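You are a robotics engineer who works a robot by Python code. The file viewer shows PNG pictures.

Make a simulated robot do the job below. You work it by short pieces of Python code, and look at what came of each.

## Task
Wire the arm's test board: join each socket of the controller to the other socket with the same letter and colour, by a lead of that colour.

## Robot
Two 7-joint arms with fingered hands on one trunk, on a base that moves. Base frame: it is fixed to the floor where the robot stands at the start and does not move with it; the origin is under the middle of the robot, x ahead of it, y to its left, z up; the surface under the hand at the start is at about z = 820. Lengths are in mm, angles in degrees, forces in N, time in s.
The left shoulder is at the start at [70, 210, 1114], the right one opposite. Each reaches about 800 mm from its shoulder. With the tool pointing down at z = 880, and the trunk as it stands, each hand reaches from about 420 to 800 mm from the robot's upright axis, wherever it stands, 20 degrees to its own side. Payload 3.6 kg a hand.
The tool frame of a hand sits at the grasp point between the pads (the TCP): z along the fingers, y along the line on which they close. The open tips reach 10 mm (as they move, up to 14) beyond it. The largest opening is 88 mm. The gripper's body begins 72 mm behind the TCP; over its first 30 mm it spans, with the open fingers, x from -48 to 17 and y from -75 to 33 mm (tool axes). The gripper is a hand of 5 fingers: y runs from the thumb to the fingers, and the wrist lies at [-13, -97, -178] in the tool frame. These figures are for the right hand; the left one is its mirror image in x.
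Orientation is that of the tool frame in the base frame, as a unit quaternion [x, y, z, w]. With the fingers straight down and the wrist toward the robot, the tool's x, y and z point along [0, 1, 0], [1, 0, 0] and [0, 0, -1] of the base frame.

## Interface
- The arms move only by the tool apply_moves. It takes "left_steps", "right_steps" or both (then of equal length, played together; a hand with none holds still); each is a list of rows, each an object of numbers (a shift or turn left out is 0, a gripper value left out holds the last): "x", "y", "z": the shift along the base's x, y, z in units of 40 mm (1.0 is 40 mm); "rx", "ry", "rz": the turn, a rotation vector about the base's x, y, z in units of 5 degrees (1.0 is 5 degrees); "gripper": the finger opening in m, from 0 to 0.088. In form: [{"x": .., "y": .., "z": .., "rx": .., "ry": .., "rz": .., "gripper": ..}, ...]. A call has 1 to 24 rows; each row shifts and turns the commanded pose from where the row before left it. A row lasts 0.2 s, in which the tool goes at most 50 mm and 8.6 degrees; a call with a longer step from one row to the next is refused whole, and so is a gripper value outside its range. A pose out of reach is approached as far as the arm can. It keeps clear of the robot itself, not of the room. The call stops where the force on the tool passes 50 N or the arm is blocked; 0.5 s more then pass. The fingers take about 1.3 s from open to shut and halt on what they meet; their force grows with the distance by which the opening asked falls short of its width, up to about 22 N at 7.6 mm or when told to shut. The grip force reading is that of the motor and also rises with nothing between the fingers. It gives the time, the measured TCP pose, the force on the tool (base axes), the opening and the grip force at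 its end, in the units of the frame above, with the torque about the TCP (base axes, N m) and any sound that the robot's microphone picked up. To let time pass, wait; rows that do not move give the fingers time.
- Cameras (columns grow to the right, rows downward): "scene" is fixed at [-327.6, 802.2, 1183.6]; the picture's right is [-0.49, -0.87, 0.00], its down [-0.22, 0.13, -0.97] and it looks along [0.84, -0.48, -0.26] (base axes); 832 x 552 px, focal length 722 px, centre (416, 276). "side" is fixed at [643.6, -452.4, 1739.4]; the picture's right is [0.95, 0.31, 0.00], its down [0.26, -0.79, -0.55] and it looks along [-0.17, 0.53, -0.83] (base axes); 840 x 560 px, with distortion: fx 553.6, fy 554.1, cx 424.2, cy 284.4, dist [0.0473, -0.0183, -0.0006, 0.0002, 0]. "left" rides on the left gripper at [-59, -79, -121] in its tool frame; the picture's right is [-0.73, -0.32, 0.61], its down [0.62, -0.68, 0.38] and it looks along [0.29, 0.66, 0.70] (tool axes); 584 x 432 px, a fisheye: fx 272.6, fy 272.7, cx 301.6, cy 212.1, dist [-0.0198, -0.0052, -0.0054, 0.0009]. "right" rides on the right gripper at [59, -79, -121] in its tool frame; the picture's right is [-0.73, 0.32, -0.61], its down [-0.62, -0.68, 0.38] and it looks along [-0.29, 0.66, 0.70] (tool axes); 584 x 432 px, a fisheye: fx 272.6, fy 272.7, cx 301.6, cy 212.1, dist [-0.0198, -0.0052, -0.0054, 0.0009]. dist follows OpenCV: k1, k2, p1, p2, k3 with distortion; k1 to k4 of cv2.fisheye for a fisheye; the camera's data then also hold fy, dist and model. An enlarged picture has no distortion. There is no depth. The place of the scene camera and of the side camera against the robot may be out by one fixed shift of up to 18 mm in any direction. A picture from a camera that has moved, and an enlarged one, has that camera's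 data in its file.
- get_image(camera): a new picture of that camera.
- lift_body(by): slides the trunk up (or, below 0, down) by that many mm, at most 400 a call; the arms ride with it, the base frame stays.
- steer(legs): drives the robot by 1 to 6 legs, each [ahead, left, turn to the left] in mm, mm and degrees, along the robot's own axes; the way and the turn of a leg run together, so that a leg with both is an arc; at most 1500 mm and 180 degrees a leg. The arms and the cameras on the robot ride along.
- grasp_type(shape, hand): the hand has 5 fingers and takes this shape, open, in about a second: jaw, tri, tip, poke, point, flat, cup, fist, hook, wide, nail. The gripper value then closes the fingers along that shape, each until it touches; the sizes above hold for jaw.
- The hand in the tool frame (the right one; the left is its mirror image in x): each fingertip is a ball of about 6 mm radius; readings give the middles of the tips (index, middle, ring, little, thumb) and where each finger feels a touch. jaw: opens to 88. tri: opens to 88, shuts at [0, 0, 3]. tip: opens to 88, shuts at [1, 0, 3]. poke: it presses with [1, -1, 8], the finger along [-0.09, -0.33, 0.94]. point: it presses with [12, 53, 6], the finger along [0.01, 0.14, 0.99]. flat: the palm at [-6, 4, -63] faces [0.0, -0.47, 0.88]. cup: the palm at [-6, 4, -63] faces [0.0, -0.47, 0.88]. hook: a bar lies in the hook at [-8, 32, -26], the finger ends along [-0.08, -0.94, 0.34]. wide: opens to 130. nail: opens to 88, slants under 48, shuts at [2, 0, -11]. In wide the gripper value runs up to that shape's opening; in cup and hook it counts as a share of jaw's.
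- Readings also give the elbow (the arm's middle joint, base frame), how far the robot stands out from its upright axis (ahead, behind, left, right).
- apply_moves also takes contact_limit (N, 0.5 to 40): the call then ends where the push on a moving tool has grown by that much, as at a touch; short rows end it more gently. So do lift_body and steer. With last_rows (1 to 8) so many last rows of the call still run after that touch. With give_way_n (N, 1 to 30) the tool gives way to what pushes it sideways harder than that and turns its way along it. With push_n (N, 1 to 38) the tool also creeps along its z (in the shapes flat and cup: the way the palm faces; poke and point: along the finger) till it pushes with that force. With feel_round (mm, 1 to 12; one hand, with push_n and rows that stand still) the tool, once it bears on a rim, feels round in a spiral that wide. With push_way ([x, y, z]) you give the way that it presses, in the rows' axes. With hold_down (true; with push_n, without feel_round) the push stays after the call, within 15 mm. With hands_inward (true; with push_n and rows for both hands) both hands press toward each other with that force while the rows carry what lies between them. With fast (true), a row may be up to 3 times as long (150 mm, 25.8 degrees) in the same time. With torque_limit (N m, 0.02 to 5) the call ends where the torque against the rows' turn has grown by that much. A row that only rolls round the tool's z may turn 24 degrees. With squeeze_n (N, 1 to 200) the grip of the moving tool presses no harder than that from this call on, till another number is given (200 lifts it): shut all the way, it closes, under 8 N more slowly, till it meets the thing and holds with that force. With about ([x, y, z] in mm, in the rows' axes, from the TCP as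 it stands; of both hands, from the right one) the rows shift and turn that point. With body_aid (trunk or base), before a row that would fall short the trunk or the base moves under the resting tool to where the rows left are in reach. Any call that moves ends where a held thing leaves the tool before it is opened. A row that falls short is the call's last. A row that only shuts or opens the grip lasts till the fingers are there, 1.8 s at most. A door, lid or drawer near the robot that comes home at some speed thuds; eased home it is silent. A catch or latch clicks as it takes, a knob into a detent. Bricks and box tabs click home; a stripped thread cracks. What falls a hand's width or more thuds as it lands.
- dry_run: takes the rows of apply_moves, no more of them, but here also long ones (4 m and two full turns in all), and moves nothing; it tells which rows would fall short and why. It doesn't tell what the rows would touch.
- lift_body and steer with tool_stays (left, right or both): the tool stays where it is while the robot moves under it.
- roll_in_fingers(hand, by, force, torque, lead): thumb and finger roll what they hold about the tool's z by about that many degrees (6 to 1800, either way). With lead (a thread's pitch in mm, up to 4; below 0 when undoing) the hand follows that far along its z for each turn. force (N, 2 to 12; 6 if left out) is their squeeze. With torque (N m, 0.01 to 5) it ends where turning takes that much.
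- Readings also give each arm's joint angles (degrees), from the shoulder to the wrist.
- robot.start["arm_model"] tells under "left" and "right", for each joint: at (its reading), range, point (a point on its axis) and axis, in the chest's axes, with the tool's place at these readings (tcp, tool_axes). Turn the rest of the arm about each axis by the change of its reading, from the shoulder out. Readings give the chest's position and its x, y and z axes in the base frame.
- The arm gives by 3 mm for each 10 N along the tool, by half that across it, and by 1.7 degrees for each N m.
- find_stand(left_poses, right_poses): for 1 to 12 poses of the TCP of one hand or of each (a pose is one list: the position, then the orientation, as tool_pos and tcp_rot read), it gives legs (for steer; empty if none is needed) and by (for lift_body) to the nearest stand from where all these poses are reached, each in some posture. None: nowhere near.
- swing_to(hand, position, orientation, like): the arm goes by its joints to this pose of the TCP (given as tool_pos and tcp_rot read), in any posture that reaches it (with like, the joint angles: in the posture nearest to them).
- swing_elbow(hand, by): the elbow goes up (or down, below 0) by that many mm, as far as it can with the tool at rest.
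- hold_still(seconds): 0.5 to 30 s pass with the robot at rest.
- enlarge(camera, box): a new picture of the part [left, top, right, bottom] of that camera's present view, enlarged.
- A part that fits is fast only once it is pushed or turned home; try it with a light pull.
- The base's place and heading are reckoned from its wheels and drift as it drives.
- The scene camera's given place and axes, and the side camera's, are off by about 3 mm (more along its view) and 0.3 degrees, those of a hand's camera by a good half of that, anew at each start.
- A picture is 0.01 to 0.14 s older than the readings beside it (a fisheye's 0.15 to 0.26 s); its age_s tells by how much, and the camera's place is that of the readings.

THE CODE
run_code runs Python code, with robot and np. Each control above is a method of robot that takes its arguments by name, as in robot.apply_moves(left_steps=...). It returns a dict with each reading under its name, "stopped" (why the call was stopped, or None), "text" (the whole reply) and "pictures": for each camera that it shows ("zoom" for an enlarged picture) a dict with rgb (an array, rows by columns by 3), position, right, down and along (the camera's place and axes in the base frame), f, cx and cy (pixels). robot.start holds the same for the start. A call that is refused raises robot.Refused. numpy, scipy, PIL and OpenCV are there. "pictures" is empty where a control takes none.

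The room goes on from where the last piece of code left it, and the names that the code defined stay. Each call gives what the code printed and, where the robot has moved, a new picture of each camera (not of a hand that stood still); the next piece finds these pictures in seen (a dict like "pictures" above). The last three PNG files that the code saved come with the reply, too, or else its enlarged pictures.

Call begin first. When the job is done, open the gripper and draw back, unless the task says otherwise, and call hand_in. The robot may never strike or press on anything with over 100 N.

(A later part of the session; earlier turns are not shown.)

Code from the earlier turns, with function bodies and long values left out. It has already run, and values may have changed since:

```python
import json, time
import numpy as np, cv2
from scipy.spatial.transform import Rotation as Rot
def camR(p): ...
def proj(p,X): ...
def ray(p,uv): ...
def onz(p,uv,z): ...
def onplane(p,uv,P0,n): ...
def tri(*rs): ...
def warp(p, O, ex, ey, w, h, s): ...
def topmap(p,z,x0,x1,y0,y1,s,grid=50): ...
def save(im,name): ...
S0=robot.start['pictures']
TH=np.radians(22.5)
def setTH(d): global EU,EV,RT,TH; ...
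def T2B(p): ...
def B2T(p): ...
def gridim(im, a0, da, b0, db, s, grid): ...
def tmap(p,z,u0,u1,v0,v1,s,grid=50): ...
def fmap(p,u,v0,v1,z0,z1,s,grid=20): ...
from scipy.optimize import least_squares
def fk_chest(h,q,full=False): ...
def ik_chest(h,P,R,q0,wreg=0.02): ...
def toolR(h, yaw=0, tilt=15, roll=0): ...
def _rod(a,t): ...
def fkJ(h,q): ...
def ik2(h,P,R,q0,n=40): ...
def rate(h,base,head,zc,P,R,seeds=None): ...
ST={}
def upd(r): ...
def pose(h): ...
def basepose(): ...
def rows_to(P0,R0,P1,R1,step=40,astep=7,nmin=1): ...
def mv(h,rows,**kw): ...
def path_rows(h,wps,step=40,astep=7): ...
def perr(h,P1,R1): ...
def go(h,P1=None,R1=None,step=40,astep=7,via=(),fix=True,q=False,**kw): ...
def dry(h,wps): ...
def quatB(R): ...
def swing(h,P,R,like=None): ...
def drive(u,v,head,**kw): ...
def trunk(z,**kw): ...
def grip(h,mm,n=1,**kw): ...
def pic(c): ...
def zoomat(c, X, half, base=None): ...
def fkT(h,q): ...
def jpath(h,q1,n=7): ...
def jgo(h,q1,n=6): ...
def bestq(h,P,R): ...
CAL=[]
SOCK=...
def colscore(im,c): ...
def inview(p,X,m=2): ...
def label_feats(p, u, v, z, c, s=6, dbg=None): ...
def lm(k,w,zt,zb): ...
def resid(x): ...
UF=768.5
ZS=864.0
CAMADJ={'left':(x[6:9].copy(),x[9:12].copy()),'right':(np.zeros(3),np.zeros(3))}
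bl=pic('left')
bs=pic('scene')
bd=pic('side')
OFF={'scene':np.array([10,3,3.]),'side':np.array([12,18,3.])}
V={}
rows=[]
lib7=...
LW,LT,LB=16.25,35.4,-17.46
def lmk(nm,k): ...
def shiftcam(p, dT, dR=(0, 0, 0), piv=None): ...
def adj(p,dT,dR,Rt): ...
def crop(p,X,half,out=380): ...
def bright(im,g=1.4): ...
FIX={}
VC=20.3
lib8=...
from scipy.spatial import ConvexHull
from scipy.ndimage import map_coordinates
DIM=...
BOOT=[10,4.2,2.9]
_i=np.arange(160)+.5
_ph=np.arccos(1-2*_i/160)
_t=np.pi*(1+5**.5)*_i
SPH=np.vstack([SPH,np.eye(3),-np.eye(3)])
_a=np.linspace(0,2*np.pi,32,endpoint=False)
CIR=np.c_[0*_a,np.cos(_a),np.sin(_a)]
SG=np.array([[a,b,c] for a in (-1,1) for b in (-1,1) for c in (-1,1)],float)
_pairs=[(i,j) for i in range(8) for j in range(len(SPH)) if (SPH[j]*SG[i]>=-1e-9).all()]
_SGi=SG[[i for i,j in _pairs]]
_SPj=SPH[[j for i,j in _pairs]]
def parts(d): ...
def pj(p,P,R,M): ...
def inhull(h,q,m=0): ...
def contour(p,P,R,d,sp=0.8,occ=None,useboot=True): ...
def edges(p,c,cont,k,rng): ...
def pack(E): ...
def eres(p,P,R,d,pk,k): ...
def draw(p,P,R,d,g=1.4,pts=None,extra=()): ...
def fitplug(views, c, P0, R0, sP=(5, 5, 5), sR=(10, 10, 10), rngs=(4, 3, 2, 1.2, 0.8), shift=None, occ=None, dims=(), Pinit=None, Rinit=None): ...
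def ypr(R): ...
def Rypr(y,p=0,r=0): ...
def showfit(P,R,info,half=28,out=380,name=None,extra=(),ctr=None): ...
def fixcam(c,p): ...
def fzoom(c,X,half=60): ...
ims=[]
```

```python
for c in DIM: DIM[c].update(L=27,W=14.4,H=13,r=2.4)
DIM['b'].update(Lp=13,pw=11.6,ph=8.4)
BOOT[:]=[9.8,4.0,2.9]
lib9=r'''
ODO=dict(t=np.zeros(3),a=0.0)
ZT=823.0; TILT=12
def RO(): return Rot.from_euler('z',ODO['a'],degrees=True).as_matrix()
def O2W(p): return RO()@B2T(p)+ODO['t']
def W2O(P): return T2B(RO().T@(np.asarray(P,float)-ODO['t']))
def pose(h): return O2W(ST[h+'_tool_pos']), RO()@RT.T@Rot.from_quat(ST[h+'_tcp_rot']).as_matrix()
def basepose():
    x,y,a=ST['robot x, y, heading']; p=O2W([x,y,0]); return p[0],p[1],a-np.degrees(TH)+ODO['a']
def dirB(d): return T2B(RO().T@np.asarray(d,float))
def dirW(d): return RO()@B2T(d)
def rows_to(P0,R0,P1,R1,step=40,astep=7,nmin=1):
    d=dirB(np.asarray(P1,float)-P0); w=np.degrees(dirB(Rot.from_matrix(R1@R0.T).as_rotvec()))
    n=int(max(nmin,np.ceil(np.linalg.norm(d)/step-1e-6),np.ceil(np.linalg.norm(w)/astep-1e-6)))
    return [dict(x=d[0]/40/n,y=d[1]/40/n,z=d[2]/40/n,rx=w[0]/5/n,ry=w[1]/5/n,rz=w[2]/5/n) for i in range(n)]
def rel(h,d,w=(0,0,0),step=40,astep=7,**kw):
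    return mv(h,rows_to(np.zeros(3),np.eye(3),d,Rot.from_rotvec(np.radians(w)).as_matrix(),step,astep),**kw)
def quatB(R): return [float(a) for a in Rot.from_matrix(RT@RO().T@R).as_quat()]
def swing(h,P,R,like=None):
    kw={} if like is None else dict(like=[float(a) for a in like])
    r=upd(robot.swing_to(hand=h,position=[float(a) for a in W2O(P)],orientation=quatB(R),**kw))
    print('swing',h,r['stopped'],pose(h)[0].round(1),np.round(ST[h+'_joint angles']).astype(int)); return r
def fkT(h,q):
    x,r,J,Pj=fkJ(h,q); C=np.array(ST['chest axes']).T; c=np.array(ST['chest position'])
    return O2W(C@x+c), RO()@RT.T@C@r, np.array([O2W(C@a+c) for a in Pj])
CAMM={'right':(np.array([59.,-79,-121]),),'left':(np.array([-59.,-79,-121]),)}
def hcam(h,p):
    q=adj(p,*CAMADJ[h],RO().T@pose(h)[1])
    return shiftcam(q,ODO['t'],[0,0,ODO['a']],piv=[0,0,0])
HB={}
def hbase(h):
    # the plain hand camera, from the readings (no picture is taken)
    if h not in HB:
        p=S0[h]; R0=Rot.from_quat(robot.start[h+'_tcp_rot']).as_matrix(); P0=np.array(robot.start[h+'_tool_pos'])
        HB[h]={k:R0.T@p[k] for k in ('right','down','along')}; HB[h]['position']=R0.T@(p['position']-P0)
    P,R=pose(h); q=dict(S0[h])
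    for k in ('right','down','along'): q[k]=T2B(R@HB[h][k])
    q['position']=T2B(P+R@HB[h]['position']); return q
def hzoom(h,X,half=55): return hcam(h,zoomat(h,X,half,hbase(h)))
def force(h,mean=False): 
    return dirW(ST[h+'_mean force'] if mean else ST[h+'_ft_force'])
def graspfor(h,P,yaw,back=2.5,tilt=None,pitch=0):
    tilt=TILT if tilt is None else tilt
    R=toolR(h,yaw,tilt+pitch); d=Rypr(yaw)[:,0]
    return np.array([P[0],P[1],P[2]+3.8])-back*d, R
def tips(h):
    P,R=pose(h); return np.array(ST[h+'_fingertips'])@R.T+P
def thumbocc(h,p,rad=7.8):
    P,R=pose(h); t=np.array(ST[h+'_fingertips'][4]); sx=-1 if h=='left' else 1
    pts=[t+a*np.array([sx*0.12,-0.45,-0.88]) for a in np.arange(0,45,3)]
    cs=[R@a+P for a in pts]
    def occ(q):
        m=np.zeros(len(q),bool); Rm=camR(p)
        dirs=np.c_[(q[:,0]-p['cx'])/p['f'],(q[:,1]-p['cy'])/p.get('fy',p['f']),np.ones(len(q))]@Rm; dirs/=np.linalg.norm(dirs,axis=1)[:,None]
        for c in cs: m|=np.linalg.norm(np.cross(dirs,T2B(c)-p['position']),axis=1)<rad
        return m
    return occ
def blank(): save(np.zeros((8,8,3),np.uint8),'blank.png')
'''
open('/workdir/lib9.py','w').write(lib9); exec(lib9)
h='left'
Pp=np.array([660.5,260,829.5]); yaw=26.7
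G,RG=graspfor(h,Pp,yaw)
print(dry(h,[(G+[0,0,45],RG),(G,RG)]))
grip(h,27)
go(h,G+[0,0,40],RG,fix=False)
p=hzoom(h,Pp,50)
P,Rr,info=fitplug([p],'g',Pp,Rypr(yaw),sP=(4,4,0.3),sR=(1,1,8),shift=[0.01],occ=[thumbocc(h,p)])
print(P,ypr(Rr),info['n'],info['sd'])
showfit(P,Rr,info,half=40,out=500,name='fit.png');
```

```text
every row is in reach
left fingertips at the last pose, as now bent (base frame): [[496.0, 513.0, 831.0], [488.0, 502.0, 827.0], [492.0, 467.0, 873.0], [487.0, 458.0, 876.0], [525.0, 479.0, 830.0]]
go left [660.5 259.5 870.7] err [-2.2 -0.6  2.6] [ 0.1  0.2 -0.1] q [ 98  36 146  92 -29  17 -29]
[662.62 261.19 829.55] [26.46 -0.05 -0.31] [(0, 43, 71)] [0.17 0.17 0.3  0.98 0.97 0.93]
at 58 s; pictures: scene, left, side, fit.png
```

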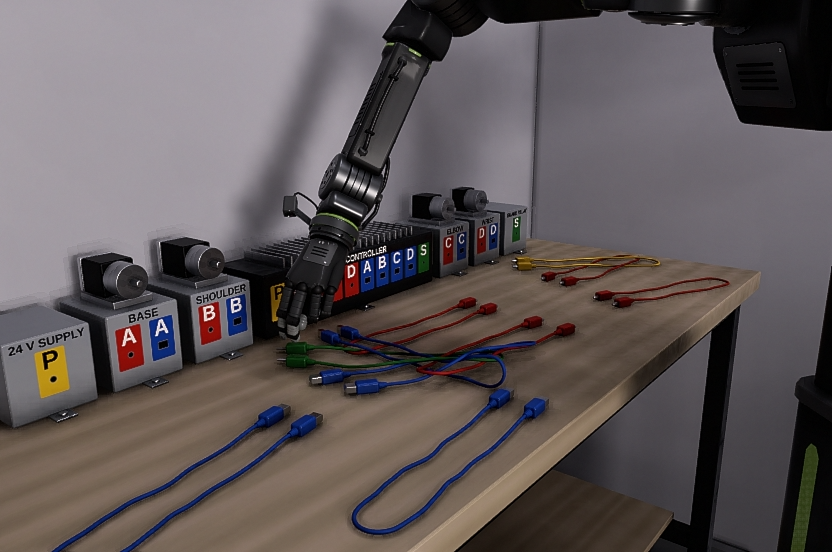

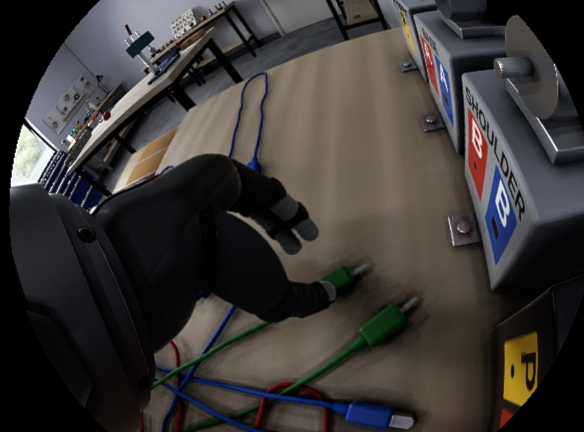

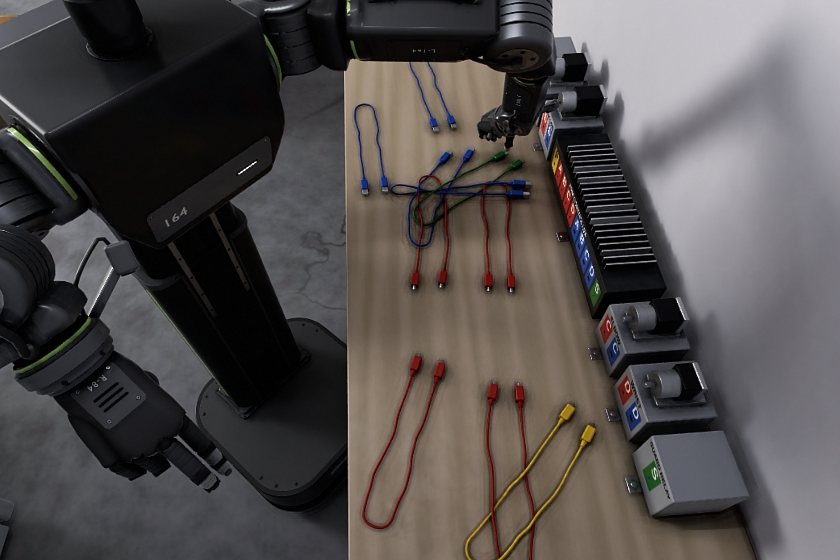

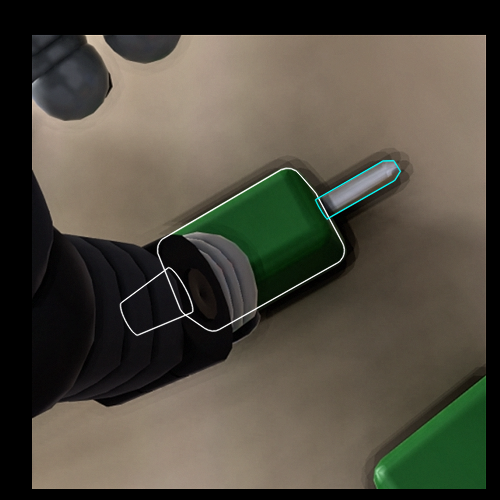

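```python
Pp=P.copy(); Pp[2]=829.5; yaw=ypr(Rr)[0]
G,RG=graspfor(h,Pp,yaw)
go(h,G+[0,0,5],RG,step=15,fix=False)
r=rel(h,[0,0,-10],step=1,contact_limit=2.5)
print(pose(h)[0],force(h),'tips',tips(h)[[0,1,4]].round(1))
print(r['text'][:900])
p=hzoom(h,Pp,50)
P,Rr,info=fitplug([p],'g',Pp,Rypr(yaw),sP=(4,4,0.3),sR=(1,1,8),shift=[0.01],occ=[thumbocc(h,p)])
print(P,ypr(Rr),info['n'],info['sd'])
a=showfit(P,Rr,info,half=35,out=500)
b=crop(fzoom('scene',Pp,50),Pp,35,500)
save(np.hstack([a,bright(b['rgb'])]),'fit.png')
```

```text
go left [659.6 260.9 840.6] err [ 0.8 -0.8 -2.3] [ 0.1  0.2 -0.3] q [ 86  33 148  85  -4  16 -45]
STOPPED: stopped in row 10 (left hand): the force on the tool changed by as much as was asked; the commanded pose now lies on the row's line, as far along as the tool got
[659.93 260.72 830.2 ] [0.58 0.08 1.8 ] tips [[657.5 280.3 829.1]
 [645.5 275.2 826.1]
 [668.7 241.7 828.3]]
time: 62.0
left_tool_pos: [508.2, 495.2, 830.2]
left_tcp_rot: [-0.416, 0.903, 0.043, 0.097]
left_ft_force: [0.5, 0.3, 1.8]
left_ft_torque: [0.02, 0.04, -0.01]
left_gripper_width: 26.8
left_finger_force: 0.1
left_shape: tri
left_fingertips: [[-6.3, 18.6, 2.4], [7.1, 19.4, 2.6], [21.4, -5.8, -46.4], [31.2, -6.9, -52.1], [1.1, -20.9, 1.8]]
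left_touch: [-, [10.0, 18.1, 9.2], -, -, -]
left_joint angles: [82.4, 30.8, 146.9, 83.5, 7.6, 16.5, -54.1]
left_elbow: [537.5, 218.7, 1236.7]
right_tool_pos: [379.5, -377.3, 1231.9]
right_tcp_rot: [0.83, 0.557, 0.0, 0.0]
right_ft_force: [0.7, 0.5, -0.5]
right_ft_torque: [0.03, 0.03, 0.01]
right_gripper_width: 86.2
right_finger_force: 0.1
right_shape: tri
right_fingertips: [[6.6, 48.4, 1.4], [-7.1, 49.8, 3.1], [-21.0, -6.1, -47.2], [-31.2, -7.6, -50.5], [-0.1, -50.0, 0.9]]
right_joint angles: [141.0, 72.8, -116.2, 140.3, 82.7, -78.7, 67.3]
right_elbow: [52
[659.32 260.75 829.51] [26.06 -0.08 -0.01] [(0, 32, 102)] [0.17 0.22 0.3  1.   0.98 1.16]
at 62 s; pictures: scene, left, side, fit.png
```

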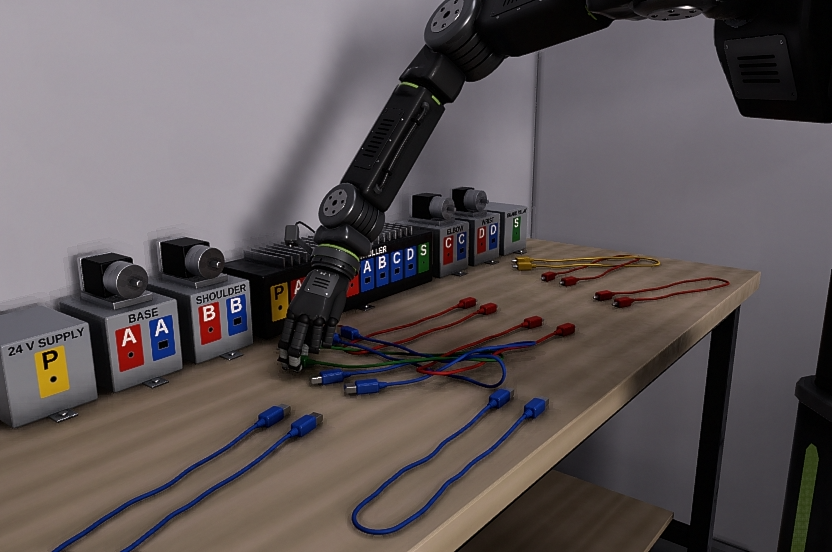

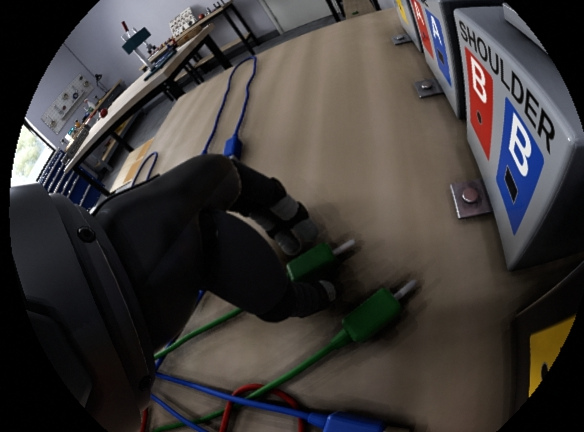

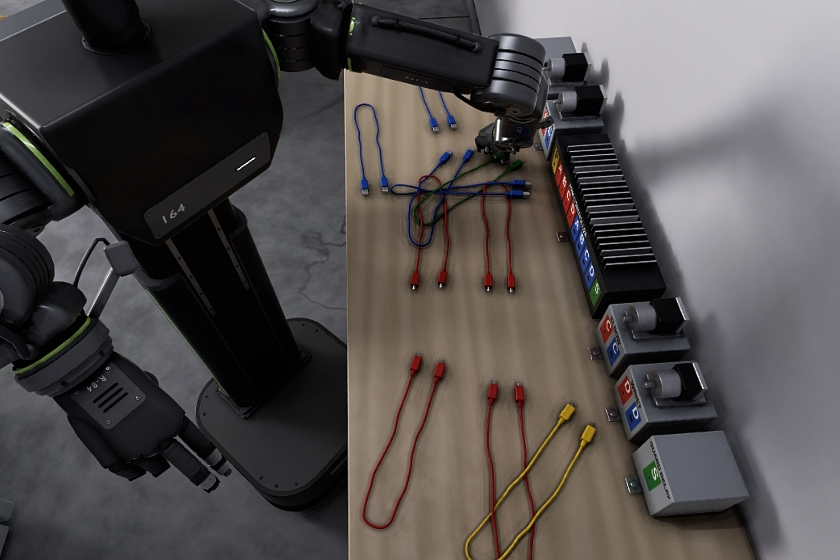

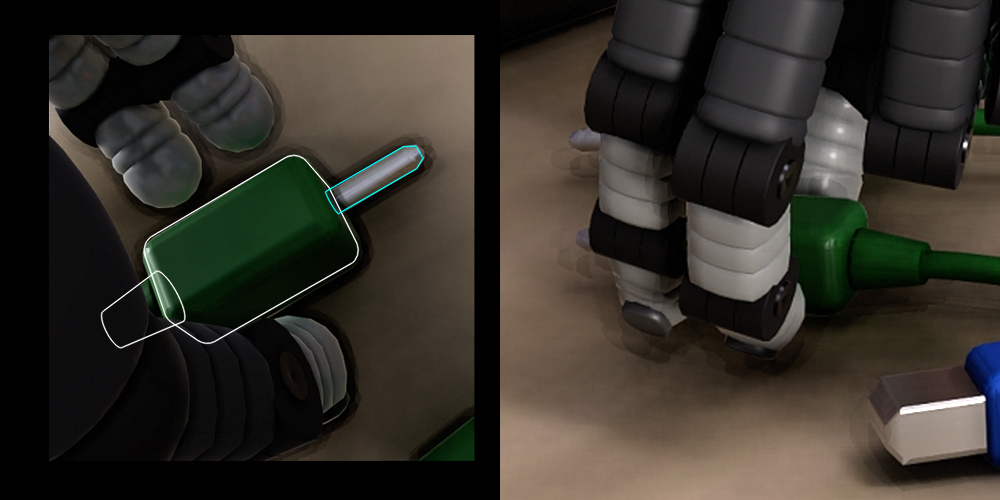

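```python
lib10=r'''
LW,LT,LB=16.45,35.4,-17.5
def colscore(im,c):
    f=cv2.GaussianBlur(im.astype(np.float32),(0,0),0.7); r,g,b=f[...,0],f[...,1],f[...,2]; s=r+g+b+14
    if c=='r': return (r-1.0*np.maximum(g,b))/s/0.55
    if c=='b': return (b-np.maximum(r,g*0.8))/s/0.42
    if c=='g': return (g-np.maximum(r,b))/s/0.30
    if c=='y': return (np.minimum(r,g*1.3)-b-0.25*np.abs(r-1.3*g))/s/0.42
def scoreim(p,c):
    if ('sc'+c) not in p: p['sc'+c]=cv2.GaussianBlur(colscore(p['rgb'],c),(0,0),0.7)
    return p['sc'+c]
def findedges(p,c,Q,N,K,rng):
    # Q points, N unit normals (outward), K px per mm ; returns offsets (nan if none)
    sc=scoreim(p,c); H,W=sc.shape; out=np.full(len(Q),np.nan); rgb=p['rgb']
    for j,(q,n,k) in enumerate(zip(Q,N,K)):
        if not(4<q[0]<W-4 and 4<q[1]<H-4): continue
        w=max(5,int(round(0.6*k/0.5))); ds=np.arange(-int(rng*k*2)-w-1,int(rng*k*2)+w+2)*0.5
        xy=q+ds[:,None]*n-0.5; a=map_coordinates(sc,[xy[:,1],xy[:,0]],order=1,mode='nearest')
        cr=np.flatnonzero((a[:-1]>=0.48)&(a[1:]<0.48)); cr=[i for i in cr if w<=i<len(a)-w-1 and a[i-w]>0.55 and a[i+w+1]<0.42 and a[i-w]-a[i+w+1]>0.3]
        if not cr: continue
        i=min(cr,key=lambda i:abs(ds[i]))
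        # place the edge by the mix of the inner and the outer colour
        pts=xy[i-w:i+w+2]; C=np.stack([map_coordinates(rgb[...,ch],[pts[:,1],pts[:,0]],order=1,mode='nearest',output=float) for ch in range(3)],1)
        d=C[:2].mean(0)-C[-2:].mean(0)
        if np.linalg.norm(d)>14: seg=(C-C[-2:].mean(0))@d/(d@d)
        else: seg=(a[i-w:i+w+2]-a[i+w+1])/(a[i-w]-a[i+w+1])
        jj=np.flatnonzero((seg[:-1]>=.5)&(seg[1:]<.5))
        if len(jj)==0: continue
        m=jj[np.argmin(np.abs(jj-w))]; out[j]=ds[i-w+m]+0.5*(seg[m]-.5)/(seg[m]-seg[m+1])
    return out
def edges(p,c,cont,k,rng):
    if not cont: return []
    o=findedges(p,c,[it[4] for it in cont],[it[5] for it in cont],[k]*len(cont),rng)
    return [it[:4]+(it[4]+d*it[5],it[5]) for it,d in zip(cont,o) if np.isfinite(d)]
def label_pts(nm):
    v=SOCK[nm][0]; P=[];T=[];N=[]
    for z in np.linspace(LB+3,LT-3,14):
        for s in (1,-1): P.append([UF,v+s*LW,ZS+z]); T.append([0,0,1]); N.append([0,s,0])
    for a in np.linspace(-LW+3,LW-3,9):
        for s,z in ((1,LT),(-1,LB)): P.append([UF,v+a,ZS+z]); T.append([0,1,0]); N.append([0,0,s])
    return np.array(P),np.array(T,float),np.array(N,float)
def fitlabels(views,x0=None,sT=4,sR=0.25,rngs=(2.5,1.5,0.8,0.5),piv=None,maxd=420):
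    x=np.zeros(6) if x0 is None else np.array(x0,float); xp=x.copy()
    for rng in rngs:
        D=[]
        for p in views:
            for nm,(v,c) in SOCK.items():
                q=shiftcam(p,x[:3],x[3:],piv)
                dist=np.linalg.norm(T2B([UF,v,ZS])-q['position'])
                if dist>maxd: continue
                P,T,N=label_pts(nm); ok=inview(q,P,5)
                if ok.sum()<6: continue
                scoreim(p,c); q=shiftcam(p,x[:3],x[3:],piv); P,T,N=P[ok],T[ok],N[ok]
                u=proj(q,T2B(P)); t=proj(q,T2B(P+T))-u; n0=proj(q,T2B(P+N))-u; n=np.c_[t[:,1],-t[:,0]]; n/=np.linalg.norm(n,axis=1)[:,None]; n*=np.sign((n*n0).sum(1))[:,None]
                k=q['f']/dist*np.ones(len(P)); o=findedges(q,c,u,n,k,rng); g=np.isfinite(o)
                if g.sum()>2: D.append((p,nm,P[g],u[g]+o[g,None]*n[g],n[g],k[g],len(P)))
        if not D: return None,dict(n=0)
        raw=lambda x: np.concatenate([((proj(shiftcam(p,x[:3],x[3:],piv),T2B(P))-U)*n).sum(1)/k for p,nm,P,U,n,k,_ in D])
        def f(x):
            r=raw(x); sc=0.15*rng+0.03; r=np.sign(r)*np.sqrt(np.log1p((r/sc)**2))*sc/0.4
            return np.r_[r,(x[:3]-xp[:3])/sT,(x[3:]-xp[3:])/sR]
        s=least_squares(f,x,max_nfev=15); x=s.x
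    r=raw(x); cov=np.linalg.inv(s.jac.T@s.jac)
    return x,dict(n=int((np.abs(r)<0.25).sum()),tot=sum(d[-1] for d in D),med=round(float(np.median(np.abs(r))),3),labs=sorted(set(d[1] for d in D)),sd=np.sqrt(np.diag(cov)).round(2))
def drawlabels(q,g=1.3):
    im=bright(q['rgb'],g).copy()
    for nm,(v,c) in SOCK.items():
        C=np.array([[UF,v+LW,ZS+LT],[UF,v-LW,ZS+LT],[UF,v-LW,ZS+LB],[UF,v+LW,ZS+LB]])
        if inview(q,C,-200).all(): cv2.polylines(im,[np.round((proj(q,T2B(C))-.5)*16).astype(np.int32)],True,(255,255,255),1,cv2.LINE_AA,4)
    return im
def labelviews(h,vs=None,half=75):
    b=hbase(h); c=B2T(b['position']); s=1 if h=='left' else -1; out=[]
    for v in (vs if vs is not None else (c[1]+s*10,c[1]+s*110)):
        v=float(np.clip(v,-480,520)); X=np.array([UF,v,ZS+9])
        if inview(b,X,20): out.append(hzoom(h,X,half))
    return out
def locate(h,vs=None,x0=None,rngs=(4,2.5,1.5,0.8,0.5),views=None,pr=True):
    views=views or labelviews(h,vs); piv=pose(h)[0]
    x,info=fitlabels(views,x0=x0,rngs=rngs,piv=piv)
    if pr: print('locate',None if x is None else x.round(2),info)
    return x,info,views
'''
open('/workdir/lib10.py','w').write(lib10); exec(lib10)
t0=time.time(); x,info,vw=locate('left'); print(time.time()-t0)
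piv=pose('left')[0]
p2=shiftcam(p,x[:3],x[3:],piv); p2={k:v for k,v in p2.items() if not k.startswith('sc')}
P,Rr,inf=fitplug([p2],'g',Pp,Rypr(yaw),sP=(4,4,4),sR=(1,1,8),shift=[0.01],occ=[thumbocc(h,p)])
print(P,ypr(Rr),inf['n'],inf['sd'])
save(np.hstack([drawlabels(shiftcam(q,x[:3],x[3:],piv)) for q in vw]),'lab.png')
for c in CAL:
    ST_=dict(ST)
    vs=[adj({k:v for k,v in z.items()},*CAMADJ['left'],c['P'][1]) for z in c['z']]
    print(c['P'][0].round(0),fitlabels(vs,piv=c['P'][0],rngs=(4,2.5,1.5,.8,.5)))
```

```text
locate [ 1.13 -0.07 -0.21 -0.11  0.16 -0.09] {'n': 82, 'tot': 193, 'med': 0.037, 'labs': ['cAr', 'cP', 'dAb', 'dAr', 'dBb', 'dBr'], 'sd': array([0.08, 0.14, 0.16, 0.07, 0.09, 0.04])}
2.3839704990386963
[661.88 258.98 832.44] [26.26 -0.01 -0.07] [(0, 47, 102)] [0.24 0.8  1.27 0.99 0.98 0.95]
[600. 429. 920.] (array([ 1.36,  0.1 ,  2.28, -0.11,  0.43, -0.05]), {'n': 187, 'tot': 264, 'med': 0.039, 'labs': ['dAb', 'dAr', 'dBr', 'dP'], 'sd': array([0.15, 0.2 , 0.19, 0.07, 0.07, 0.06])})
[691. 430. 899.] (array([ 0.43,  1.02,  0.03, -0.05,  0.27, -0.01]), {'n': 147, 'tot': 207, 'med': 0.027, 'labs': ['dAb', 'dAr', 'dBr', 'dP'], 'sd': array([0.06, 0.11, 0.18, 0.11, 0.08, 0.04])})
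[690. 280. 900.] (array([ 0.32, -0.86, -1.89,  0.07,  0.27, -0.01]), {'n': 191, 'tot': 270, 'med': 0.047, 'labs': ['cAr', 'cP', 'dAb', 'dAr', 'dBb', 'dBr'], 'sd': array([0.06, 0.12, 0.19, 0.11, 0.07, 0.03])})
[590. 280. 901.] (array([ 0.36, -0.53,  0.65, -0.03,  0.35, -0.03]), {'n': 197, 'tot': 356, 'med': 0.063, 'labs': ['cP', 'dAb', 'dAr', 'dBb', 'dBr', 'dP'], 'sd': array([0.22, 0.2 , 0.24, 0.08, 0.08, 0.07])})
[589. 130. 911.] (array([-1.37, -0.17,  0.  ,  0.07,  0.09, -0.01]), {'n': 94, 'tot': 300, 'med': 0.077, 'labs': ['cAr', 'cBr', 'cCr', 'dBb'], 'sd': array([0.17, 0.24, 0.7 , 0.12, 0.17, 0.08])})
[689. 129. 898.] (array([ 0.43, -0.19,  0.23,  0.04,  0.16,  0.03]), {'n': 238, 'tot': 313, 'med': 0.035, 'labs': ['cAr', 'cBr', 'cCr', 'cDr', 'cP', 'dBb'], 'sd': array([0.06, 0.1 , 0.15, 0.09, 0.06, 0.03])})
[690.   3. 900.] (array([ 0.1 , -0.29,  1.02,  0.  ,  0.14,  0.07]), {'n': 288, 'tot': 374, 'med': 0.043, 'labs': ['cAb', 'cAr', 'cBb', 'cBr', 'cCb', 'cCr', 'cDb', 'cDr'], 'sd': array([0.07, 0.1 , 0.17, 0.09, 0.06, 0.03])})
at 62 s; pictures: lab.png
```

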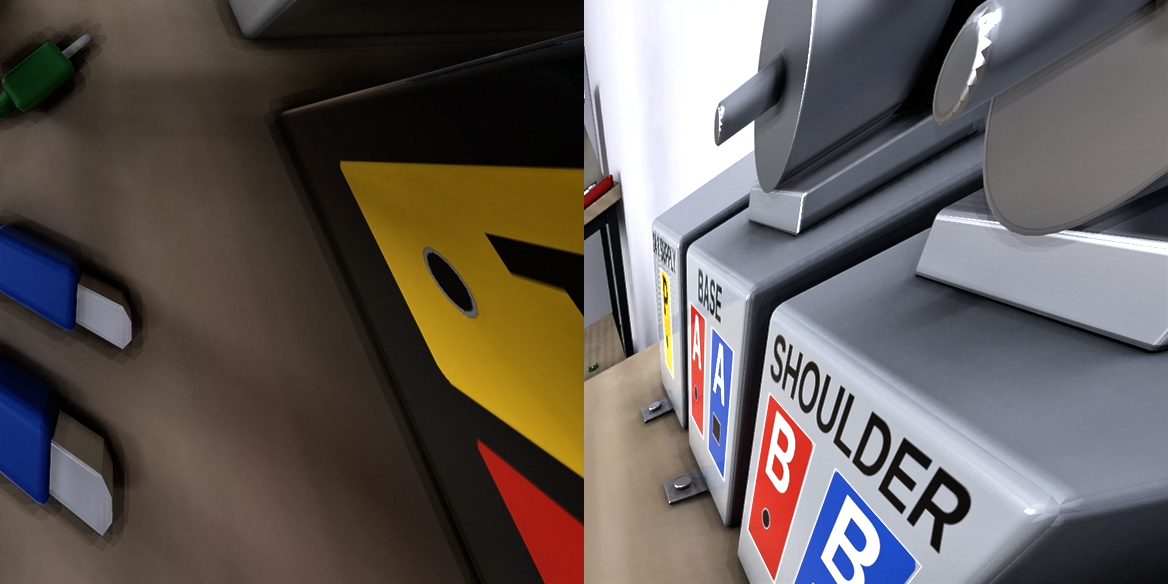

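```python
lib11=r'''
EST={}
def rawpose(h): return O2W(ST[h+'_tool_pos']), RO()@RT.T@Rot.from_quat(ST[h+'_tcp_rot']).as_matrix()
def pose(h):
    if h not in EST: EST[h]=list(rawpose(h))+[1.0]
    return EST[h][0].copy(),EST[h][1].copy()
def fuse(h,P,R,var):
    Pm,Rm=rawpose(h); w=Rot.from_matrix(Rm@R.T).as_rotvec()
    if np.linalg.norm(Pm-P)>4.5 or np.degrees(np.linalg.norm(w))>1.3: EST[h]=[Pm,Rm,1.0]; return
    K=var/(var+1.0); K2=max(K,0.25)
    EST[h]=[P+K*(Pm-P),Rot.from_rotvec(K2*w).as_matrix()@R,var*(1-K)]
NOISY=('sound','click','thud','short','heard','felt','feel','sank','slid','left the')
def mv(h,rows,**kw):
    rows=[{k:float(v) for k,v in r.items()} for r in rows]
    for i in range(0,len(rows),24):
        P,R=pose(h); var=EST[h][2]; dist=0
        for w in rows[i:i+24]:
            d=dirW([w.get(k,0)*40 for k in 'xyz']); a=dirW([w.get('r'+k,0)*5 for k in 'xyz'])
            P=P+d; R=Rot.from_rotvec(np.radians(a)).as_matrix()@R; dist+=np.linalg.norm(d)+3*np.linalg.norm(a)
        r=upd(robot.apply_moves(**{h+'_steps':rows[i:i+24]},**kw))
        special=any(k in kw for k in ('push_n','give_way_n','about','body_aid')) or 'short' in r['text']
        if r['stopped'] or special: EST[h]=list(rawpose(h))+[1.0]
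        elif dist>0: fuse(h,P,R,var+(0.15+0.003*dist)**2)
        for l in r['text'].split('\n'):
            if any(w in l for w in NOISY) and l!=r['stopped']: print('  >>',l)
        if r['stopped']: print('STOPPED:',r['stopped'][:150]); break
    return r
def go(h,P1=None,R1=None,step=40,astep=7,via=(),fix=False,q=False,**kw):
    rows,P1,R1=path_rows(h,list(via)+[(P1,R1)],step,astep)
    r=mv(h,rows,**kw); e,w=perr(h,P1,R1)
    if not q or np.linalg.norm(e)>2.5 or np.linalg.norm(w)>1.5: print('go',h,pose(h)[0].round(1),'err',e.round(1),w.round(1),'q',np.round(ST[h+'_joint angles']).astype(int),'F',force(h).round(1))
    return r
if '_drive' not in globals(): _drive,_trunk,_swing=drive,trunk,swing
def drive(*a,**k): r=_drive(*a,**k); EST.clear(); return r
def trunk(*a,**k): r=_trunk(*a,**k); EST.clear(); return r
def swing(h,*a,**k): EST.pop(h,None); r=_swing(h,*a,**k); EST.pop(h,None); return r
def hcam(h,p):
    b=hbase(h); q={k:v for k,v in p.items() if not k.startswith('sc')}
    for k in ('position','right','down','along'): q[k]=b[k]
    return adj(q,*CAMADJ[h],pose(h)[1])
LOCS=[]
def locate(h,vs=None,x0=None,rngs=(4,2.5,1.5,0.8,0.5),views=None,pr=True,apply=True,sT=3):
    views=views or labelviews(h,vs); P,R=pose(h)
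    x,info=fitlabels(views,x0=x0,rngs=rngs,piv=P,sT=sT)
    if pr: print('locate',None if x is None else x.round(2),info)
    if x is not None and apply and info['n']>=30:
        EST[h]=[P+x[:3],Rot.from_rotvec(np.radians(x[3:])).as_matrix()@R,0.04]
        LOCS.append((h,ST['robot x, y, heading'],ST[h+'_tool_pos'],ST[h+'_tcp_rot'],EST[h][0].copy(),EST[h][1].copy(),info['sd'],[a.copy() for a in CAMADJ[h]]))
    return x,info,views
def inhand(h,P,R):
    Pt,Rt=pose(h); return Rt.T@(P-Pt),Rt.T@R
def fromhand(h,p,r):
    Pt,Rt=pose(h); return Pt+Rt@p,Rt@r
def touchline(h):
    return [l for l in ST['text'].split('\n') if l.startswith(h+'_touch')]
'''
open('/workdir/lib11.py','w').write(lib11); exec(lib11)
ODO['t']=np.array([0,0,3.3]); R15=toolR('left',0,15)
CAMADJ['left']=(CAMADJ['left'][0]+R15.T@np.array([0,0,-3.3]), CAMADJ['left'][1]+R15.T@np.array([0,0.2,0]))
print(HB['left']['position'],CAMADJ)
locate('left')
p=hzoom(h,Pp,50)
P,Rr,inf=fitplug([p],'g',Pp,Rypr(yaw),sP=(4,4,0.2),sR=(1,1,8),shift=[0.01],occ=[thumbocc(h,p)])
print(P,ypr(Rr),inf['n'],pose(h)[0])
G,RG=graspfor(h,P,ypr(Rr)[0]); G[2]=pose(h)[0][2]+0.6
go(h,G,RG)
r=grip(h,0,n=2,squeeze_n=200)
print(ST['left_gripper_width'],ST['left_finger_force'],ST['left_fingertips'],touchline(h),force(h))
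p=hzoom(h,Pp,50)
P,Rr,inf=fitplug([p],'g',P,Rr,sP=(2,2,2),sR=(8,8,8),shift=[0.01],occ=[thumbocc(h,p)])
print(P,ypr(Rr),inf['n'],inf['sd'],inhand(h,P,Rr)[0])
a=showfit(P,Rr,inf,half=30,out=500)
b=crop(fzoom('scene',Pp,50),Pp,30,500)
save(np.hstack([a,draw(b,P,Rr,DIM['g'])]),'fit.png')
```

```text
[ -59.16  -79.64 -121.44] {'left': (array([0.84, 0.13, 3.28]), array([ 0.11, -0.16,  0.03])), 'right': (array([0., 0., 0.]), array([0., 0., 0.]))}
locate [-0.53  0.03  1.86 -0.21  0.23 -0.13] {'n': 89, 'tot': 240, 'med': 0.033, 'labs': ['cAr', 'cP', 'dAb', 'dAr', 'dBb', 'dBr', 'dP'], 'sd': array([0.08, 0.09, 0.17, 0.07, 0.09, 0.03])}
[660.76 260.58 829.52] [26.17  0.   -0.15] [(0, 36, 91)] [659.41 260.75 835.36]
go left [658.5 259.4 835.9] err [0. 0. 0.] [0. 0. 0.] q [ 82  30 147  84   8  16 -54] F [-0.5  0.9  0. ]
8.9 22.1 [[-6.5, 9.5, 4.2], [7.9, 10.5, 3.5], [20.9, -6.2, -49.9], [29.4, -5.9, -54.4], [0.2, -10.7, 2.5]] ['left_touch: [[-6.4, 7.0, 3.9], [7.6, 7.7, 3.7], -, -, [1.5, -7.8, 2.4]]'] [0.67 0.05 0.6 ]
[660.11 260.31 829.6 ] [23.9  -3.2  -1.67] [(0, 33, 66)] [0.25 1.04 1.57 7.37 5.41 3.58] [-0.5   0.07  6.56]
at 66 s; pictures: scene, left, side, fit.png
```

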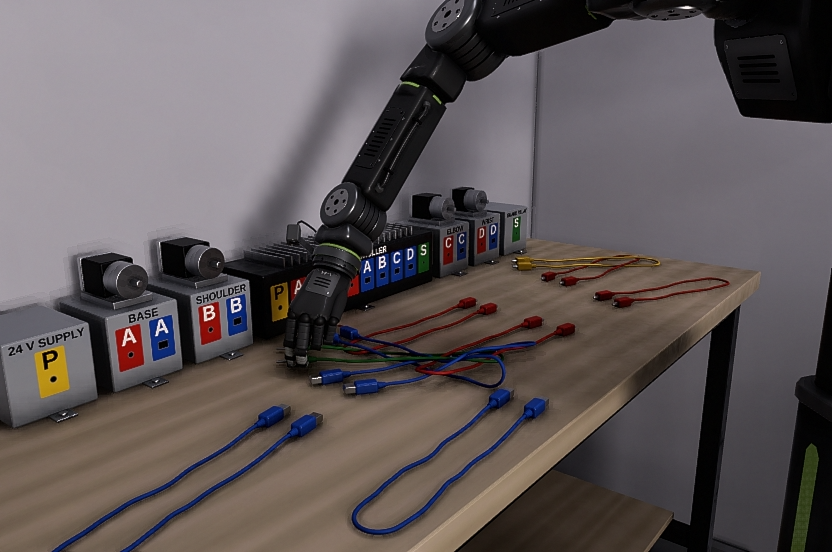

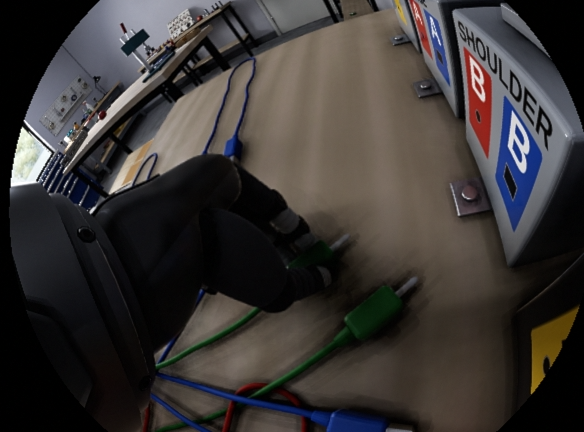

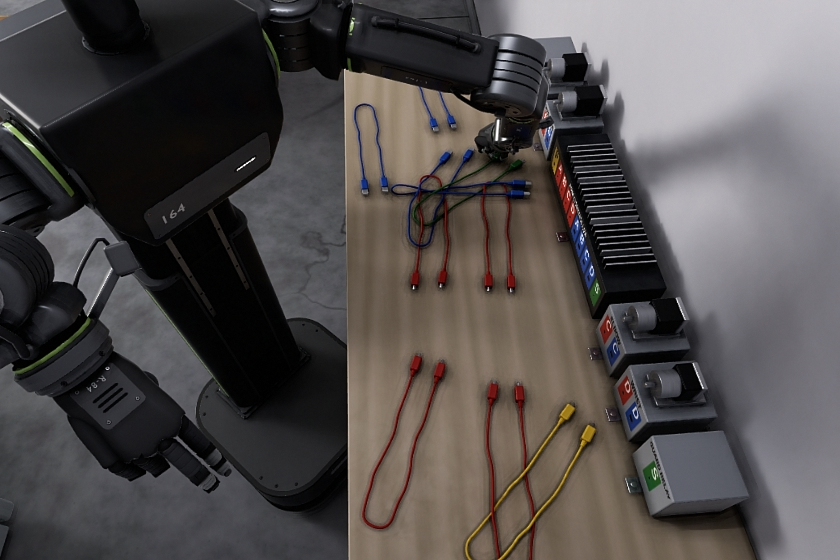

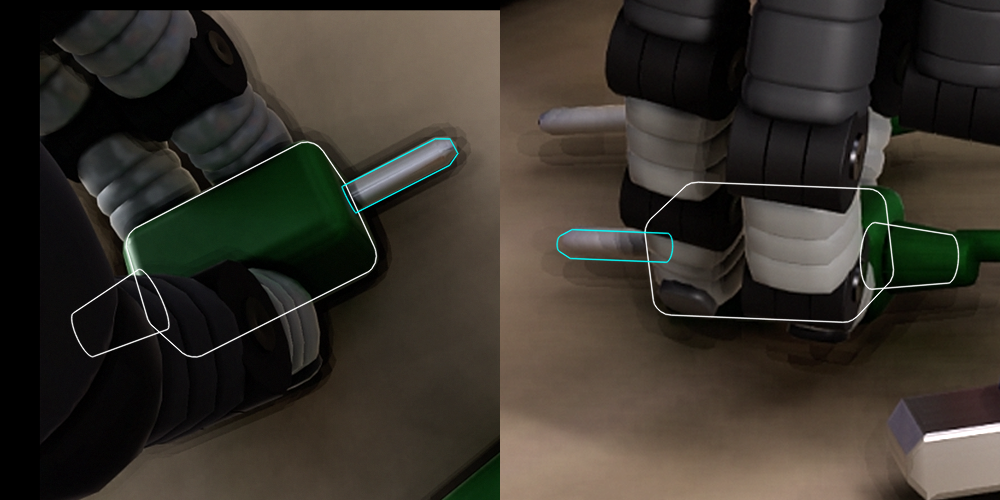

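```python
pz=robot.enlarge(camera='left',box=[250,200,400,320])['pictures']['zoom']
Pr,Rr_=rawpose('left'); print('cam in tool by raw',Rr_.T@(O2W(pz['position'])-Pr), Pr, pose('left')[0])
ih=inhand(h,P,Rr)
rel(h,[0,0,20],step=5)
rel(h,[-20,0,80],step=15)
print(ST['left_gripper_width'],ST['left_fingertips'],touchline(h),force(h))
P,Rr=fromhand(h,*ih)
p=hzoom(h,P,50); ps=fzoom('scene',P,50)
P,Rr,inf=fitplug([p,ps],'g',P,Rr,sP=(2,2,2),sR=(5,8,5),shift=[0.01,1.0],occ=[thumbocc(h,p),None])
print(P,ypr(Rr),inf['n'],inf['sd'],inhand(h,P,Rr)[0])
showfit(P,Rr,inf,half=30,out=500,name='fit.png');
```

```text
cam in tool by raw [ -61.32  -78.12 -122.18] [658.02 259.25 835.1 ] [658.48 259.43 835.91]
8.6 [[-8.2, 9.1, 3.0], [8.7, 11.9, 3.1], [20.9, -4.2, -54.6], [31.0, -5.3, -59.4], [0.2, -10.7, 2.5]] ['left_touch: [[-7.5, 6.8, 3.5], [8.7, 8.3, 2.9], -, -, [0.7, -8.8, 1.4]]'] [ 0.28 -0.12  0.5 ]
[639.49 260.66 928.24] [21.82 -0.33 -5.54] [(0, 43, 63), (1, 38, 101)] [0.17 0.46 0.71 2.12 0.47 0.65] [-0.07  0.37  7.26]
at 70 s; pictures: scene, left, side, fit.png
```

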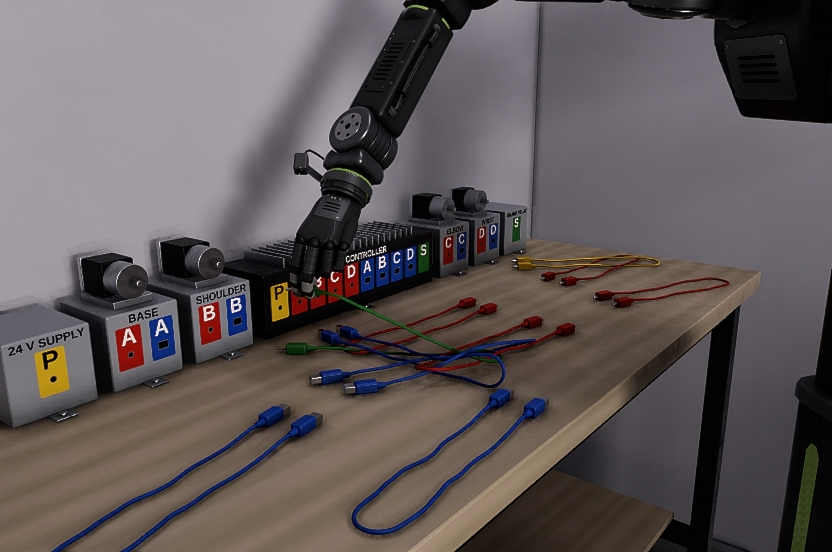

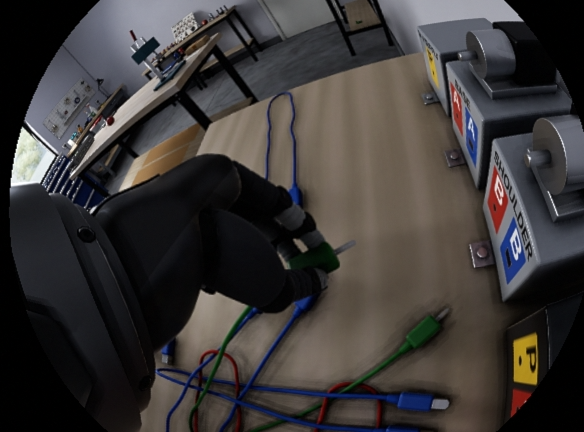

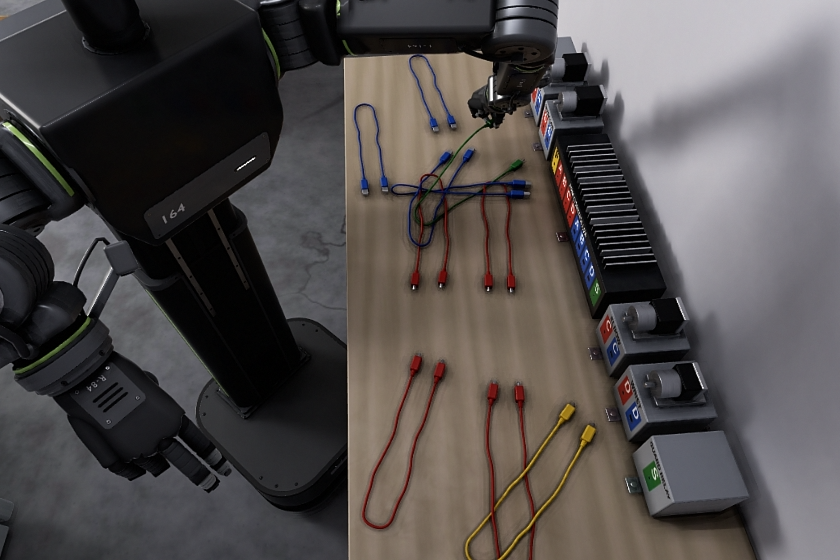

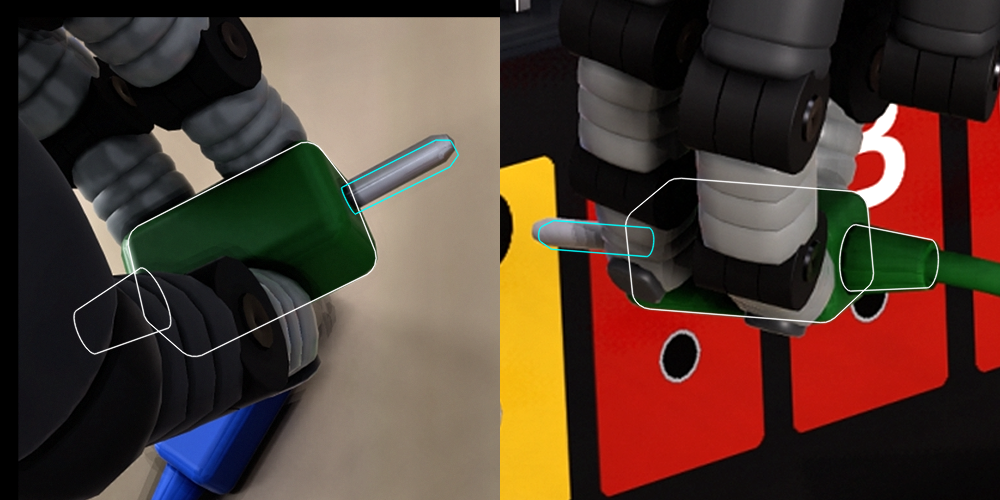

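```python
# average the camera mount over the calibration samples
ps=[];rs=[]
for c in CAL:
    Pt,Rt=c['P']; p=c['b']; ps.append(Rt.T@(B2T(p['position'])-Pt)); rs.append(Rot.from_matrix(Rt.T@RT.T@camR(p).T))
print(np.array(ps).round(1))
Rm=Rot.concatenate(rs).mean().as_matrix(); print(Rm.T, HB['left'])
ih=inhand(h,P,Rr)
W1=[([570,170,1020],toolR(h,0,12)),([530,20,1030],toolR(h,-55,12)),([500,-120,980],toolR(h,-90,12))]
W2=[([480,-250,950],toolR(h,-90,12)),([480,-380,930],toolR(h,-100,12))]
print(dry(h,W1+W2))
go(h,*W1[-1],via=W1[:-1],step=20,astep=5)
blank()
```

```text
[[ -57.2  -78.  -121.1]
 [ -59.   -79.2 -122.4]
 [ -60.   -78.9 -122.2]
 [ -58.5  -78.1 -123. ]
 [ -59.7  -78.8 -121.5]
 [ -58.6  -78.9 -122. ]
 [ -58.3  -81.  -121.3]]
[[-0.73 -0.32  0.61]
 [ 0.62 -0.68  0.38]
 [ 0.29  0.66  0.7 ]] {'right': array([-0.73, -0.32,  0.61]), 'down': array([ 0.62, -0.68,  0.39]), 'along': array([0.29, 0.66, 0.7 ]), 'position': array([ -59.16,  -79.64, -121.44])}
left hand would fall short: row 3, 4, 5, 6, 7, 8, 9, 10, 11 (row 3: joint 4 at its end (1 is at the shoulder); short by 25.0 mm and 9.0 degrees; another posture of the arm reaches the last pose; with body_aid the robot looks for a place from which the rows are in reach)
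left fingertips at the last pose, as now bent (base frame): [[600.0, -172.0, 925.0], [598.0, -155.0, 921.0], [578.0, -135.0, 976.0], [575.0, -125.0, 977.0], [579.0, -168.0, 924.0]]
  >> left hand out of reach, approached as far as the arm can: row 11 (row 11: joint 4 at its end (1 is at the shoulder); short by 16.0 mm and 5.0 degrees)
  >> left hand out of reach, approached as far as the arm can: row 1 (row 1: joint 4 at its end (1 is at the shoulder); short by 10.0 mm and 2.0 degrees)
go left [ 567.3  134.5 1016.4] err [ -67.3 -254.5  -36.4] [ -0.1   0.2 -78.4] q [114  -2 137 144  -2 -24 -69] F [ 0.5  0.2 -0.8]
at 74 s; pictures: scene, left, side, blank.png
```

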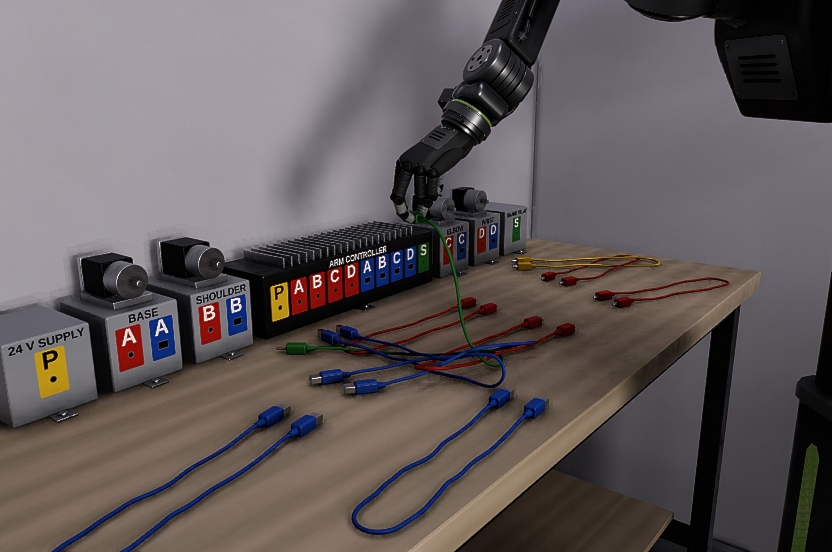

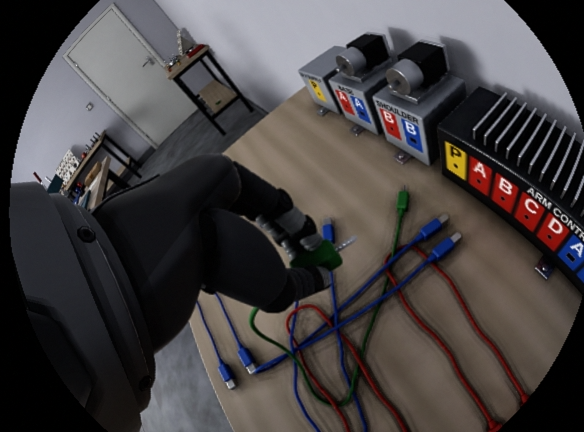

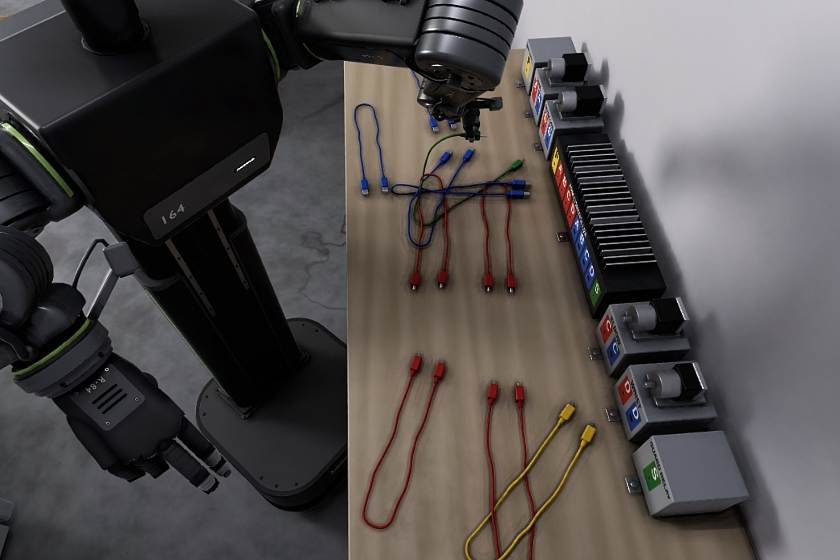

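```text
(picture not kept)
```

```python
HB['left']=dict(position=np.mean(ps,0),right=Rm[:,0],down=Rm[:,1],along=Rm[:,2])
lib12=r'''
class Short(Exception): pass
def dry(h,wps,step=50,astep=8):
    n=99
    while True:
        rows,P,R=path_rows(h,wps,step,astep)
        if len(rows)<=24: break
        step*=1.2; astep*=1.2
    t=robot.dry_run(**{h+'_steps':[{k:float(v) for k,v in r.items()} for r in rows]})['text']
    return t.split('\n')[0]+' [%d rows]'%len(rows)
def go(h,P1=None,R1=None,step=40,astep=7,via=(),fix=False,q=False,check=True,**kw):
    wps=list(via)+[(P1,R1)]
    if check:
        t=dry(h,wps)
        if 'every row' not in t: raise Short(t)
    rows,P1,R1=path_rows(h,wps,step,astep)
    r=mv(h,rows,**kw); e,w=perr(h,P1,R1)
    if not q or np.linalg.norm(e)>2.5 or np.linalg.norm(w)>1.5: print('go',h,pose(h)[0].round(1),'err',e.round(1),w.round(1),'q',np.round(ST[h+'_joint angles']).astype(int),'F',force(h).round(1))
    if not r['stopped'] and np.linalg.norm(e)>12: raise Short('fell short')
    return r
def TR(h,yaw,tilt=None,roll=0): return toolR(h,yaw,TILT if tilt is None else tilt,roll)
'''
open('/workdir/lib12.py','w').write(lib12); exec(lib12)
trunk(1390,tool_stays='left')
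print(pose(h)[0],ST['left_joint angles'])
W1=[([550,20,1030],TR(h,-45)),([520,-120,980],TR(h,-90))]
W2=[([500,-250,950],TR(h,-90)),([480,-380,930],TR(h,-100))]
print(dry(h,W1)); print(dry(h,W1+W2))
for P_,R_ in W1+W2: print([(int(a),b.round(0)) for a,b in bestq(h,P_,R_)])
```

```text
trunk None 1389.1
[ 565.63  134.54 1015.5 ] [95.2, 0.5, 145.5, 132.3, 7.7, -27.6, -66.0]
left hand would fall short: row 5, 6, 7, 8, 9, 10, 11 (row 5: joint 2, 3 at its end (1 is at the shoulder); short by 12.0 mm and 3.0 degrees; another posture of the arm reaches the last pose; with body_aid the robot looks for a place from which the rows are in reach) [11 rows]
left hand would fall short: row 5, 6, 7, 8, 9, 10, 11, 12, 13, 14, 15, 16, 17 (row 5: joint 2, 3 at its end (1 is at the shoulder); short by 12.0 mm and 3.0 degrees; another posture of the arm reaches the last pose; with body_aid the robot looks for a place from which the rows are in reach) [17 rows]
[(-13, array([-16., -23.,  30., 141., -33., -81.,  50.])), (-277, array([ 24.,  84., -72., 143.,  22., -81., 163.]))]
[(10, array([-25.,  -2.,   4., 131., -17., -71.,  45.])), (-44, array([ 12.,  62., -61., 131.,  -1., -81., 120.]))]
[(9, array([-10.,  -8., -11., 111., -34., -72.,  58.])), (-153, array([ 26.,  37., -68., 112.,  -1., -81., 116.]))]
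[(11, array([  8.,  -8., -24.,  86., -32., -70.,  67.])), (0, array([ 41.,  19., -78.,  86.,   5., -80., 111.]))]
at 76 s; pictures: scene, right, side
```

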